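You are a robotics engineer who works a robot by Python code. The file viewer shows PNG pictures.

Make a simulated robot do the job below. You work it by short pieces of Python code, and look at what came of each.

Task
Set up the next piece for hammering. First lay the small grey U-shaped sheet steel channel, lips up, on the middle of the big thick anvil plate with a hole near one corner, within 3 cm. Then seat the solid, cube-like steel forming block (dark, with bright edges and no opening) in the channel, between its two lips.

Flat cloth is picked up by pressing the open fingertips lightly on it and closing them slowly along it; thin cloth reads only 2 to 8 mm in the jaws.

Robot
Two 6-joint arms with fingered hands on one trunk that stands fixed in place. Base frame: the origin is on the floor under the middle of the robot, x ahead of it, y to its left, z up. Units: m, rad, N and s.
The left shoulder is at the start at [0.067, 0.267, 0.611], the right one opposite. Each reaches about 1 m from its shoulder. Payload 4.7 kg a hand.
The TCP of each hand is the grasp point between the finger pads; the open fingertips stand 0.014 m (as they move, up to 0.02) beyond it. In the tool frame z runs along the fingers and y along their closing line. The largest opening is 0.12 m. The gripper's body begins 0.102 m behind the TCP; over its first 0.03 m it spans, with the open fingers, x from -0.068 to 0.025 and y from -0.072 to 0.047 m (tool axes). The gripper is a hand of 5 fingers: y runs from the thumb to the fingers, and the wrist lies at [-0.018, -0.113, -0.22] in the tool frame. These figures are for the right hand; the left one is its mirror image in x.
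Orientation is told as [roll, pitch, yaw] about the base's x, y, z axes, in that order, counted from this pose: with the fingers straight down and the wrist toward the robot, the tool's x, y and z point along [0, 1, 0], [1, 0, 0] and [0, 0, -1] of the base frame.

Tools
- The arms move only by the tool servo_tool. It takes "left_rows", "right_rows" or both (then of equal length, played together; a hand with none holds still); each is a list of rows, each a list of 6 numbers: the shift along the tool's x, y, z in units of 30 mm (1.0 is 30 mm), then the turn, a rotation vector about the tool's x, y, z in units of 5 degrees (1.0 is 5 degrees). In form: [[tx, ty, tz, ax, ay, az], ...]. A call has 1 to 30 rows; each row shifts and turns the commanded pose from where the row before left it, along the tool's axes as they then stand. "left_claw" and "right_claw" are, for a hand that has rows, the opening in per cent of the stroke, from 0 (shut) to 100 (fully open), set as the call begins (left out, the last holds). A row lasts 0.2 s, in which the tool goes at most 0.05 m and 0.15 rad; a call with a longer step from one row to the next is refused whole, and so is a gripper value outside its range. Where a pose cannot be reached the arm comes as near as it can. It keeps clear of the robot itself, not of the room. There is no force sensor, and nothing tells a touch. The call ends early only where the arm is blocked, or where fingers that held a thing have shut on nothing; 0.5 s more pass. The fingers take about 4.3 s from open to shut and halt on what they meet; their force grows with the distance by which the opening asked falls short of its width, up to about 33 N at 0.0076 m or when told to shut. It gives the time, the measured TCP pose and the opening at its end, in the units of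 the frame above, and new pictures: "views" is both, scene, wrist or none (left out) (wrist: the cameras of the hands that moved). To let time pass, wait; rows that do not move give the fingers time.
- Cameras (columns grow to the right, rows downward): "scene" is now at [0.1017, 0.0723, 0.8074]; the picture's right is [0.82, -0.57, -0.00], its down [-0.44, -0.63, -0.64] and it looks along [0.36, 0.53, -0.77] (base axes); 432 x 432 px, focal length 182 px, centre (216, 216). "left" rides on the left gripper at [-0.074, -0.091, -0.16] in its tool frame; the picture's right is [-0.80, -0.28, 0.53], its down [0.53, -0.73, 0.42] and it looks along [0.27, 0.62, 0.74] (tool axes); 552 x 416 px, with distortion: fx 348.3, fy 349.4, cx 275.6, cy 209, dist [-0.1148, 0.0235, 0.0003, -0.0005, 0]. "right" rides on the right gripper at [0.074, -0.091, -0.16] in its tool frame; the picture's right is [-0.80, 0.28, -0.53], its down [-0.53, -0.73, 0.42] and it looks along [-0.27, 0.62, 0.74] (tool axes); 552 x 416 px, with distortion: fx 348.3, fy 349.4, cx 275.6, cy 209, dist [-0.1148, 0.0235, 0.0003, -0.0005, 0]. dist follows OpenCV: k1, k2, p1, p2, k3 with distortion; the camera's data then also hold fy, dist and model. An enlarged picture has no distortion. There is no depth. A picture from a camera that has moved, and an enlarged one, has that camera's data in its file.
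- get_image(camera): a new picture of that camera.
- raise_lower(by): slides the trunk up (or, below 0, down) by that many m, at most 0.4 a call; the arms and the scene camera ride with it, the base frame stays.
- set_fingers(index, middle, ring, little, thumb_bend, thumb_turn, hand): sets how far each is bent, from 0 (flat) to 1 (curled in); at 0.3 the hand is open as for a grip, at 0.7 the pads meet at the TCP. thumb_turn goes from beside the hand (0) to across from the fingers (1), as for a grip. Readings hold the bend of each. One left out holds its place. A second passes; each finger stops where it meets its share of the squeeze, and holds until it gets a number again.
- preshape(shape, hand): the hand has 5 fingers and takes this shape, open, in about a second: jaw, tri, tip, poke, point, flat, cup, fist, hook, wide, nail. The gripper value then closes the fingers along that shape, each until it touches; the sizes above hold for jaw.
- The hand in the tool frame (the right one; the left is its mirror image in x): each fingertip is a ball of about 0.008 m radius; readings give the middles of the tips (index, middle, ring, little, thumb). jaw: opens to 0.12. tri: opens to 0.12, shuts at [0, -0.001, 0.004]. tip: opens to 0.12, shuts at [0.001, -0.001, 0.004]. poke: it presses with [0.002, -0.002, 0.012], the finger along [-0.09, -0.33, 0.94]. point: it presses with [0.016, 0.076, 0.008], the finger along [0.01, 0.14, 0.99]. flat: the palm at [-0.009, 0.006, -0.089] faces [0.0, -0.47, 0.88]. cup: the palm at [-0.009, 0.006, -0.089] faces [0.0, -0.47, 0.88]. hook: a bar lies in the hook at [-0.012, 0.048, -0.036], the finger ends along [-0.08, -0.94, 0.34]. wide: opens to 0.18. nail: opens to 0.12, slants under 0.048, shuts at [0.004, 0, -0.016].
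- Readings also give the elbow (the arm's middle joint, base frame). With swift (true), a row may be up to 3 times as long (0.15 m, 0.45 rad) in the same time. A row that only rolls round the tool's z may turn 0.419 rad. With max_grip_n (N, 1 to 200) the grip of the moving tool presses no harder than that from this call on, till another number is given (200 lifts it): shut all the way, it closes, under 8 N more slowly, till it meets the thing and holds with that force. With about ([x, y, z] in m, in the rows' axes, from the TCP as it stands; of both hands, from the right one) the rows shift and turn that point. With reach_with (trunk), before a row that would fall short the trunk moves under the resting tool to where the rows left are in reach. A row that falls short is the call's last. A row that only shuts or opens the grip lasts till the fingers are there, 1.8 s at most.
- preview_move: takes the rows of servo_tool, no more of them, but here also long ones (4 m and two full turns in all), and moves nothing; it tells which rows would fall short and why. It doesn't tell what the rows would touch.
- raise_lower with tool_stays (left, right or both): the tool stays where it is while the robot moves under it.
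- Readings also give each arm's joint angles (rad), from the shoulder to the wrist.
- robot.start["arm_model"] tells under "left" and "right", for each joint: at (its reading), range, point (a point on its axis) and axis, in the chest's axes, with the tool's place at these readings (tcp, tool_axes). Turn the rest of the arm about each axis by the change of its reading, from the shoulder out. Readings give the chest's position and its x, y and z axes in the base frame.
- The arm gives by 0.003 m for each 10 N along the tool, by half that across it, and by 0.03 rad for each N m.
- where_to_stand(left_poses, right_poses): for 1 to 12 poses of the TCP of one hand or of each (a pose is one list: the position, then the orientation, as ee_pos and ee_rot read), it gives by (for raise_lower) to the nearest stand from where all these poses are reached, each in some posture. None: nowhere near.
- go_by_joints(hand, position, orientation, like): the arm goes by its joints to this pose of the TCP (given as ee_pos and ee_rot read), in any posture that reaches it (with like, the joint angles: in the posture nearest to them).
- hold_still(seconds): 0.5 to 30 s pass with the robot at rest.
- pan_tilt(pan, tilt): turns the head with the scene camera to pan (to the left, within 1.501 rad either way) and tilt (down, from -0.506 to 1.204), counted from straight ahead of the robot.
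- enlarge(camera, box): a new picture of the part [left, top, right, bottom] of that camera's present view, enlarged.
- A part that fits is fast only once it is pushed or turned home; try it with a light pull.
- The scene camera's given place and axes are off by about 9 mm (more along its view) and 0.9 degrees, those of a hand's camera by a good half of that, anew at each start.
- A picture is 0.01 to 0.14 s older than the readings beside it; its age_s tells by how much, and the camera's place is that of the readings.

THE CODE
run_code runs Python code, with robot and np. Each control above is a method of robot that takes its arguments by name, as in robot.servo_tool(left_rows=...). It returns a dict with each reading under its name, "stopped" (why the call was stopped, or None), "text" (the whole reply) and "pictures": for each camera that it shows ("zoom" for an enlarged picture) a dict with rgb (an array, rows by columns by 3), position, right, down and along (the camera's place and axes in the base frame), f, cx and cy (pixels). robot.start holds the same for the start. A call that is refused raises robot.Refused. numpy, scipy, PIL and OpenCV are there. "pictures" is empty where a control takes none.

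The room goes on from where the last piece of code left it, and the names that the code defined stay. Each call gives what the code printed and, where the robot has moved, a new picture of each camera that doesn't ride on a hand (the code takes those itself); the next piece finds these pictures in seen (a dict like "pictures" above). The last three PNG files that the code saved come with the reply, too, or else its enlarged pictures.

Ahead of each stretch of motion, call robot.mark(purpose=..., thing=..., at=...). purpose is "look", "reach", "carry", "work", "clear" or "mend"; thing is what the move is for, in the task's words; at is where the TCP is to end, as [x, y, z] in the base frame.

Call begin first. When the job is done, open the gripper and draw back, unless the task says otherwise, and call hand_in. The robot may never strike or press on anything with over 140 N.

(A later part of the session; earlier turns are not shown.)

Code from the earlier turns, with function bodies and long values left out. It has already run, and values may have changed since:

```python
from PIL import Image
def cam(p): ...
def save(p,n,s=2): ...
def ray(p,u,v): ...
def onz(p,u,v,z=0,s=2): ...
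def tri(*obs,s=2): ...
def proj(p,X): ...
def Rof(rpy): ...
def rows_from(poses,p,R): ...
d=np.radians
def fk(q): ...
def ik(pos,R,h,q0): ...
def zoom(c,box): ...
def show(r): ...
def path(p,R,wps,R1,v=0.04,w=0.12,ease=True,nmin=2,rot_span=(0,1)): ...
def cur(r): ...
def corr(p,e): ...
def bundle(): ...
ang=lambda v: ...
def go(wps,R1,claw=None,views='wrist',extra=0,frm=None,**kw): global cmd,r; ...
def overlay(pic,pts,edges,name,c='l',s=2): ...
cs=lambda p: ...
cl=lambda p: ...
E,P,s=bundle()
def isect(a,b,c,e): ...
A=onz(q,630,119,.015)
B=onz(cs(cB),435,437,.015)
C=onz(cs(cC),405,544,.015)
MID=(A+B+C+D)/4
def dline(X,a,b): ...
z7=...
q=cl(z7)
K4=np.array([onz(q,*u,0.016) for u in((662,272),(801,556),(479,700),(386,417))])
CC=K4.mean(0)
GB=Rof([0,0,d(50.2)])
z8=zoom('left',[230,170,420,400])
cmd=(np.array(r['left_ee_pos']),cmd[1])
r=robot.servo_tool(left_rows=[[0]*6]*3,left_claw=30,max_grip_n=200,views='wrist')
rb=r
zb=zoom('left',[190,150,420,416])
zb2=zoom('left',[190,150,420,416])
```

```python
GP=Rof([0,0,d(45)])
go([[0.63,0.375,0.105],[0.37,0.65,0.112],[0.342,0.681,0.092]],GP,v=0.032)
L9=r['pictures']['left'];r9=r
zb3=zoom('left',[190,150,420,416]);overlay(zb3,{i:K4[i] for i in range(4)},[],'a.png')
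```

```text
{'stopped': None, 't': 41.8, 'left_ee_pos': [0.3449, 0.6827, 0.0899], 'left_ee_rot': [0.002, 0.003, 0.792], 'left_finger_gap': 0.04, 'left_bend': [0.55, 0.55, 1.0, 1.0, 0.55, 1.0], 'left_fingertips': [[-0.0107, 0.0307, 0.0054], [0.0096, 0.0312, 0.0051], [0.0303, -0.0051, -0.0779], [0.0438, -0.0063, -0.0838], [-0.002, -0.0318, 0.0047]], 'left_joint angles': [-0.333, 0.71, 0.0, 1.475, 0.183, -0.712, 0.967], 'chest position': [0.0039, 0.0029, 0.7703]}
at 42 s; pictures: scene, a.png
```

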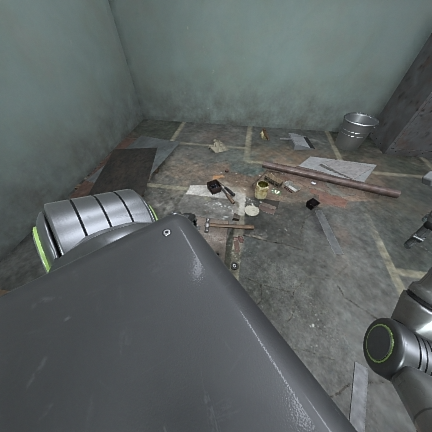

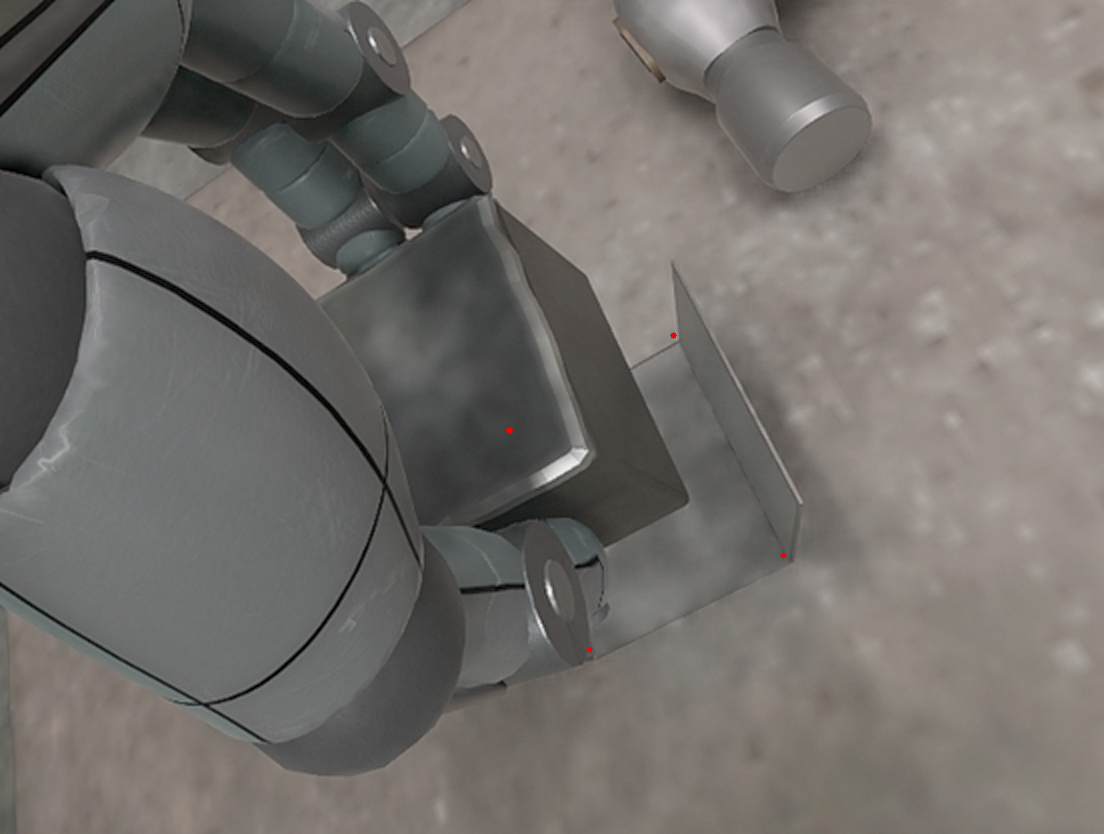

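```python
pb,Rb=cur(rb);p9,R9=cur(r9)
e0=np.array([onz(cl(zb),*u,0.0) for u in((583,274),(684,498))]);print('in tool at grasp',(e0-pb)@Rb)
zbot=p9[2]-(pb[2]+0.001)
e9=np.array([onz(cl(zb3),*u,zbot) for u in((587,277),(690,502))]);print('now',(e9-p9)@R9,ang(e9[0]-e9[1]),np.linalg.norm(e9[0]-e9[1]))
f9=np.array([onz(cl(zb3),*u,0.016) for u in((681,342),(791,560))]);print('fold',(f9-p9)@R9,ang(f9[0]-f9[1]),np.linalg.norm(f9[0]-f9[1]))
n=np.array([np.cos(d(135)),np.sin(d(135)),0])
bc=e9.mean(0)+n*0.0223;cc=f9.mean(0)+n*0.0247
print(bc,cc,CC,cc-bc)
```

```text
in tool at grasp [[-0.0231  0.0257  0.0257]
 [-0.0225 -0.0249  0.0258]]
now [[-0.0225  0.0232  0.0266]
 [-0.022  -0.028   0.0267]] 44.85120241238236 0.05114762992941879
fold [[-0.0252  0.022   0.0738]
 [-0.0247 -0.0332  0.074 ]] 44.92220894756471 0.055198400565194206
[0.3432 0.6811 0.0632] [0.341  0.6786 0.016 ] [0.3419 0.6809 0.016 ] [-0.0022 -0.0025 -0.0472]
at 42 s; pictures: none, as the robot has not moved
```

```python
tp=cmd[0]+np.array([-0.002,-0.0022,-0.040])
go([tp+[0,0,0.02],tp],GP,v=0.013)
zb4=zoom('left',[280,190,400,350]);overlay(zb4,{i:K4[i] for i in range(4)},[],'a.png');r10=r
```

```text
{'stopped': None, 't': 43.3, 'left_ee_pos': [0.3407, 0.6784, 0.0505], 'left_ee_rot': [0.002, 0.003, 0.792], 'left_finger_gap': 0.04, 'left_bend': [0.55, 0.55, 1.0, 1.0, 0.55, 1.0], 'left_fingertips': [[-0.0107, 0.0307, 0.0054], [0.0096, 0.0312, 0.0051], [0.0303, -0.0051, -0.0779], [0.0438, -0.0063, -0.0838], [-0.002, -0.0318, 0.0047]], 'left_joint angles': [-0.295, 0.648, 0.0, 1.349, 0.141, -0.625, 0.937], 'chest position': [0.0039, 0.0028, 0.7703]}
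at 43 s; pictures: scene, a.png
```

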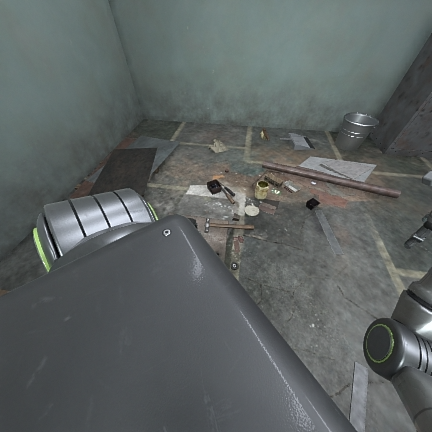

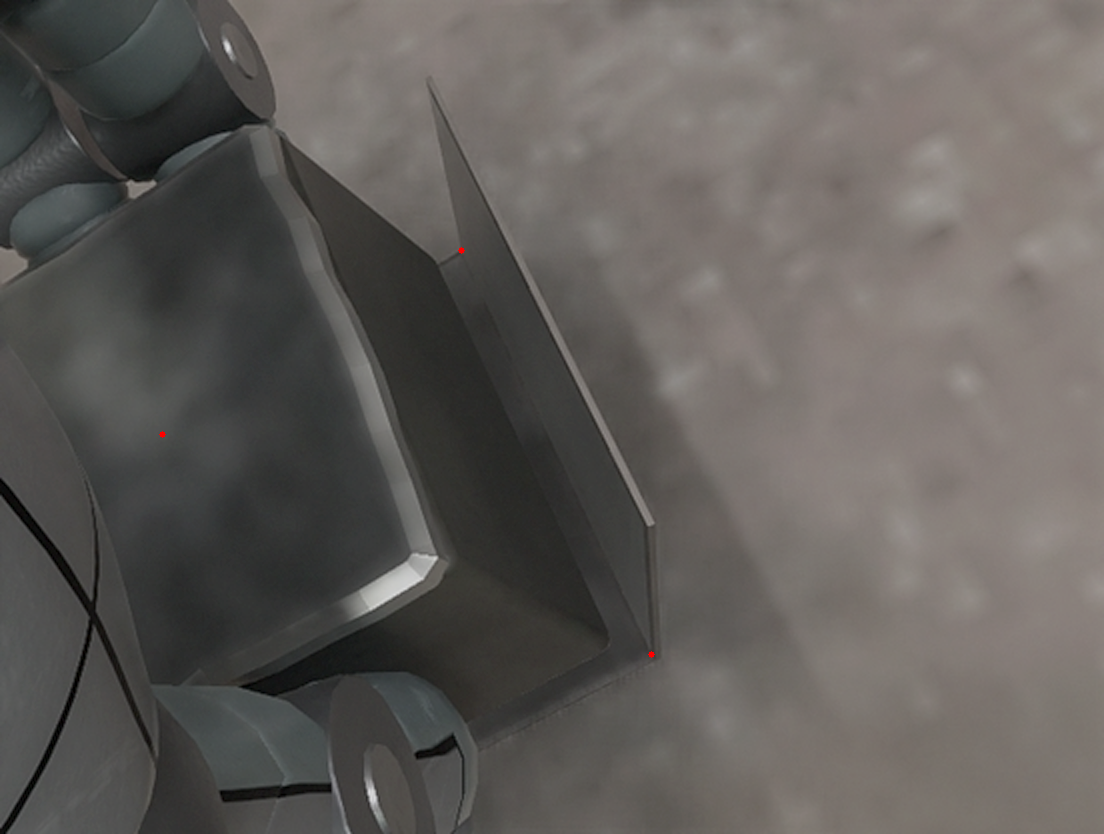

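```python
p10,R10=cur(r10);zbot=p10[2]-0.0267
e=np.array([onz(cl(zb4),*u,zbot) for u in((438,263),(612,643))]);f=np.array([onz(cl(zb4),*u,0.016) for u in((462,252),(652,657))])
dv=(f.mean(0)+n*0.0245)-(e.mean(0)+n*0.0223);print(e,f,dv)
assert np.linalg.norm(dv[:2])<0.004
go([cmd[0]+dv+[0,0,-0.003]],GP,nmin=4)
zb5=zoom('left',[280,190,400,350]);overlay(zb5,{i:K4[i] for i in range(4)},[],'a.png')
```

```text
[[0.375  0.6813 0.0238]
 [0.3385 0.645  0.0238]] [[0.3791 0.6831 0.016 ]
 [0.3389 0.6433 0.016 ]] [ 0.0007  0.0016 -0.0078]
{'stopped': None, 't': 44.4, 'left_ee_pos': [0.3417, 0.6808, 0.0411], 'left_ee_rot': [0.002, 0.003, 0.792], 'left_finger_gap': 0.0399, 'left_bend': [0.55, 0.55, 1.0, 1.0, 0.55, 1.0], 'left_fingertips': [[-0.0107, 0.0307, 0.0054], [0.0096, 0.0312, 0.0051], [0.0303, -0.0051, -0.0779], [0.0438, -0.0063, -0.0838], [-0.0012, -0.0321, 0.0032]], 'left_joint angles': [-0.279, 0.639, 0.0, 1.306, 0.143, -0.597, 0.923], 'chest position': [0.0038, 0.0025, 0.7705]}
at 44 s; pictures: scene, a.png
```

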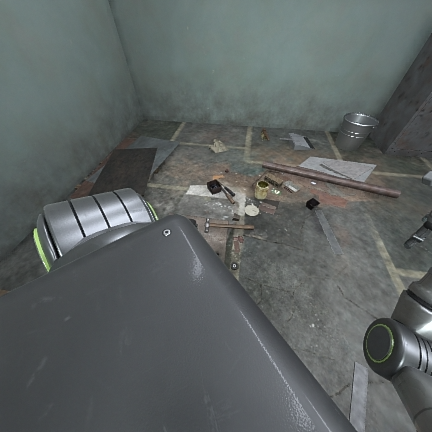

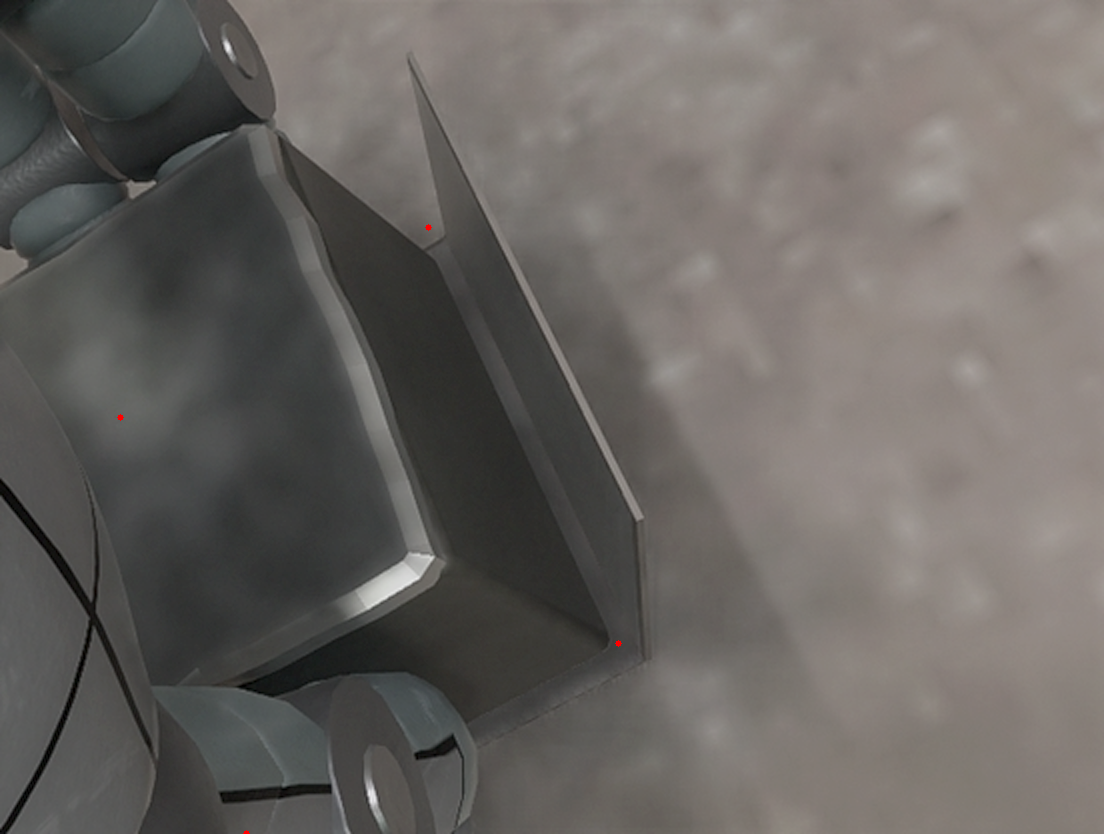

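```python
e=np.array([onz(cl(zb5),*u,0.016) for u in((438,263),(612,643))]);f=np.array([onz(cl(zb5),*u,0.016) for u in((444,238),(641,661))])
print('side gap',(e-f)@n,'end margins',(e-f)@np.array([.707,.707,0]))
robot.mark(purpose='clear',thing='steel forming block',at=[0.335,0.66,0.19])
r=robot.servo_tool(left_rows=[[0]*6],left_claw=62,views='none');show(r)
assert r['left_finger_gap']>0.064
go([cmd[0]+[0,0,0.08],cmd[0]+[0,0,0.11],[0.335,0.66,0.19]],GP,claw=100,v=0.03)
Lf=r['pictures']['left'];overlay(Lf,{'M':MID,'B':B,'A':A,'C':C},[],'a.png')
c=proj(cl(Lf),CC+[0,0,0.02]);zf=zoom('left',[c[0]-66,c[1]-50,c[0]+66,c[1]+50]);overlay(zf,{i:K4[i] for i in range(4)},[],'b.png')
save(zoom('scene',[180,160,310,290]),'c.png')
```

```text
side gap [0.002 0.002] end margins [-0.0026  0.003 ]
{'stopped': None, 't': 46.4, 'left_ee_pos': [0.3401, 0.6809, 0.0394], 'left_ee_rot': [0.002, 0.001, 0.792], 'left_finger_gap': 0.0756, 'left_bend': [0.45, 0.45, 0.95, 0.97, 0.45, 0.99], 'left_fingertips': [[-0.0103, 0.0463, 0.0047], [0.011, 0.0461, 0.0043], [0.0306, -0.0077, -0.0659], [0.0438, -0.0094, -0.0741], [-0.0007, -0.0471, 0.0036]], 'left_joint angles': [-0.278, 0.635, 0.0, 1.299, 0.14, -0.592, 0.923], 'chest position': [0.0024, 0.002, 0.7704]}
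{'stopped': None, 't': 48.3, 'left_ee_pos': [0.3359, 0.6589, 0.1879], 'left_ee_rot': [0.003, -0.001, 0.793], 'left_finger_gap': 0.1186, 'left_bend': [0.32, 0.3, 0.95, 0.96, 0.31, 0.97], 'left_fingertips': [[-0.0097, 0.0628, 0.0059], [0.0101, 0.0678, 0.0038], [0.029, -0.0076, -0.066], [0.0429, -0.0104, -0.0743], [0.0, -0.0695, 0.0018]], 'left_joint angles': [-0.45, 0.867, 0.0, 1.822, 0.227, -0.939, 1.126], 'chest position': [0.0022, 0.0021, 0.7704]}
at 48 s; pictures: scene, a.png, b.png, c.png
```

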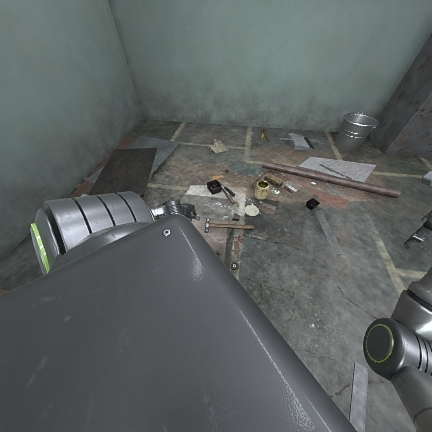

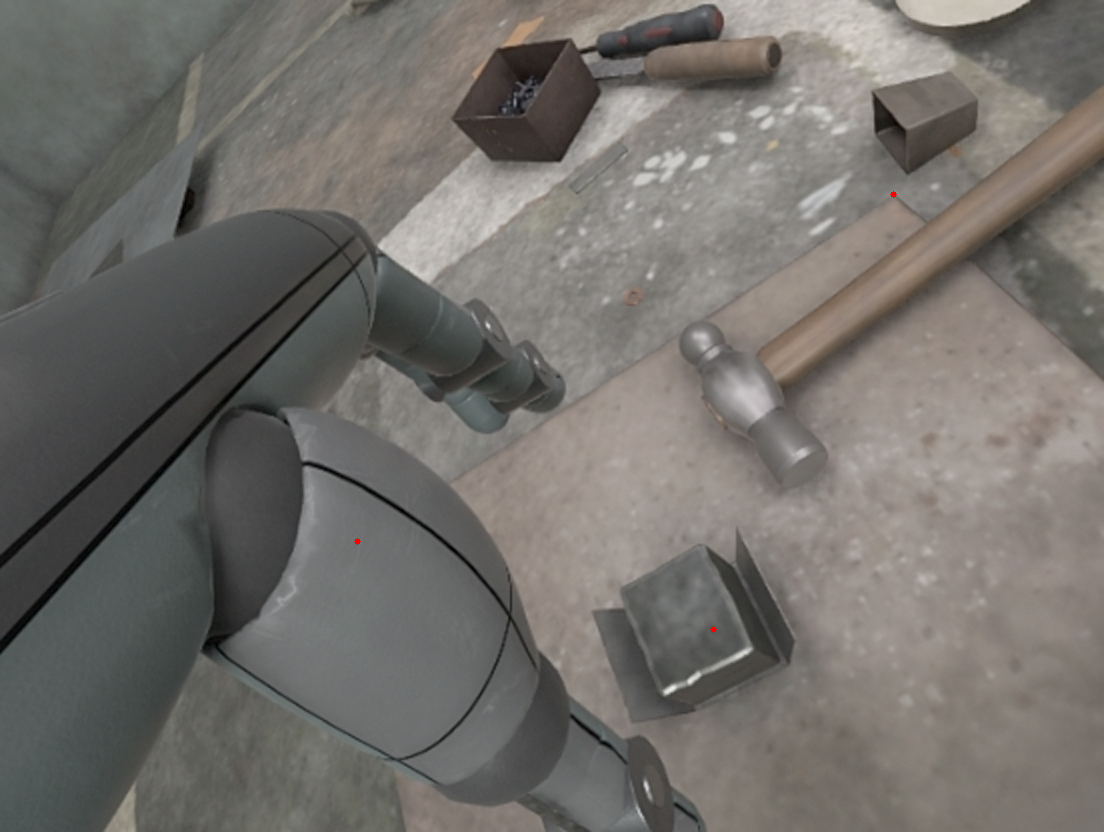

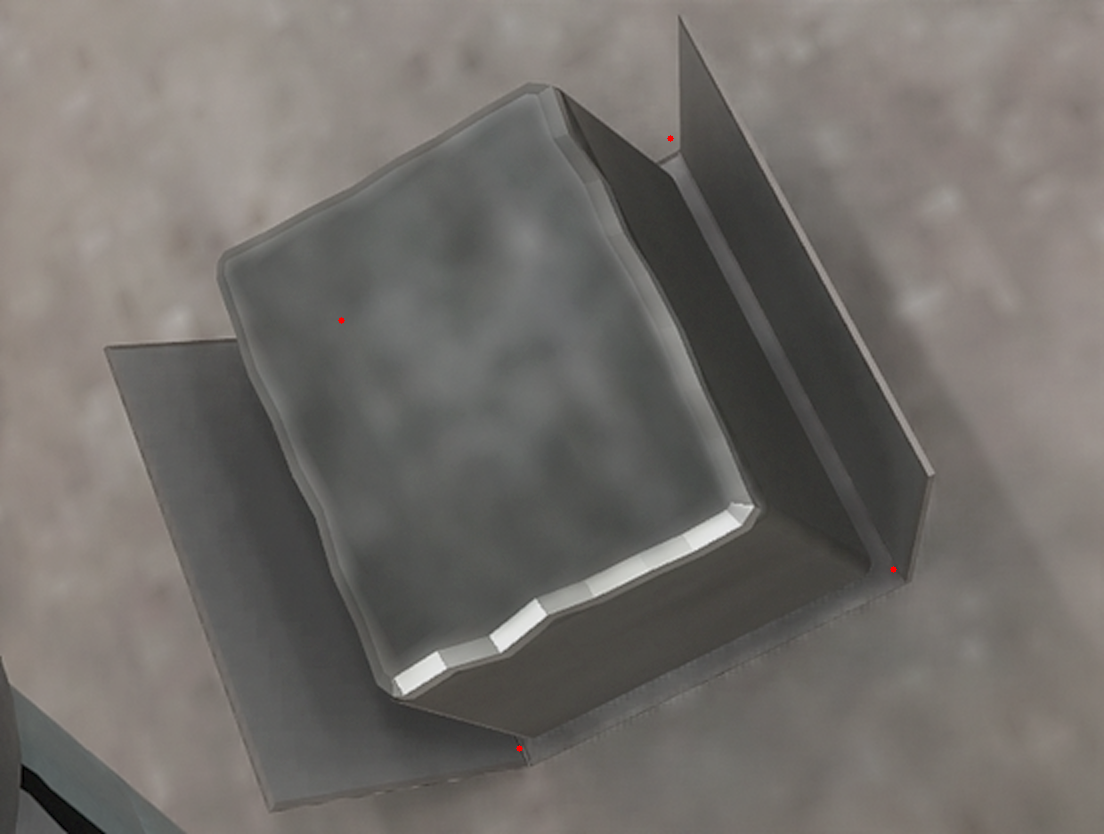

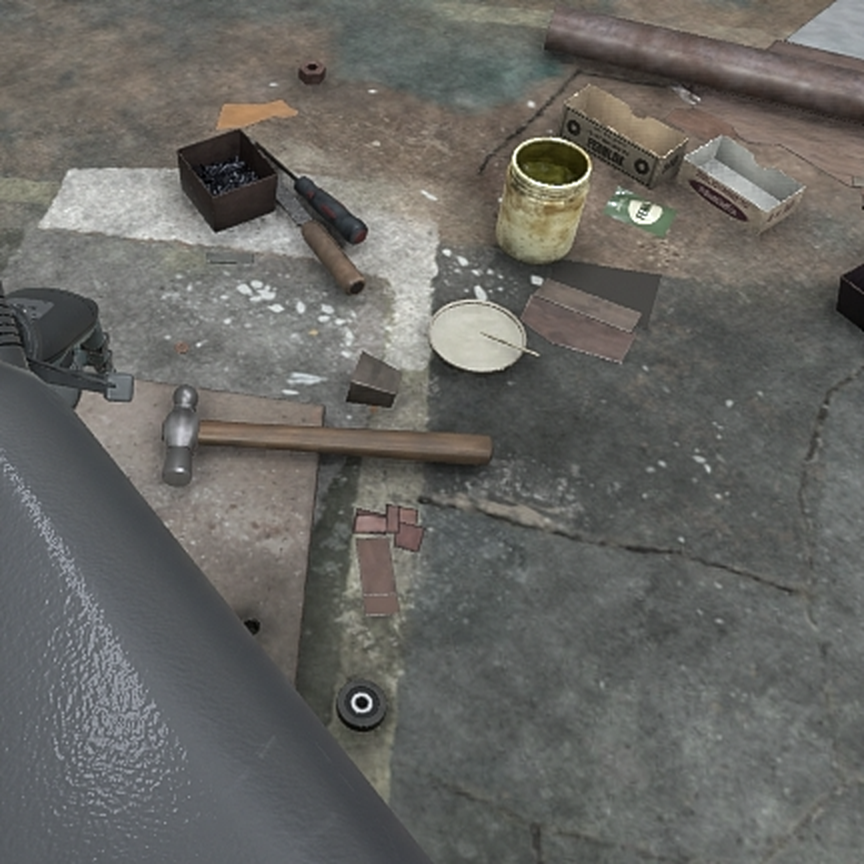

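```python
q=cl(zf)
k=np.array([onz(q,*u,0.016) for u in((681,150),(906,581),(528,764))]);cc=(k[0]+k[2])/2
b=np.array([onz(q,*u,0.016) for u in((671,175),(872,570),(532,737))])
print('channel',cc,'off middle',np.linalg.norm((cc-MID)[:2]),'block off channel centre',(b[0]+b[2])/2-cc,'side gaps',(b-k)@n)
print('B',onz(cl(Lf),895,198,.015),B,'hammer ball',onz(cl(Lf),702,342,.0315),P['ball'])
```

```text
channel [0.3409 0.6792 0.016 ] off middle 0.0034260750266159093 block off channel centre [-0.0002  0.0004  0.    ] side gaps [ 0.0026  0.0029 -0.0017]
B [0.5999 0.653  0.015 ] [0.6028 0.6546 0.015 ] hammer ball [0.4888 0.7324 0.0315] [0.489  0.7337 0.0315]
at 48 s; pictures: none, as the robot has not moved
```

Request:
hand_in()

```text
Handed in.
```

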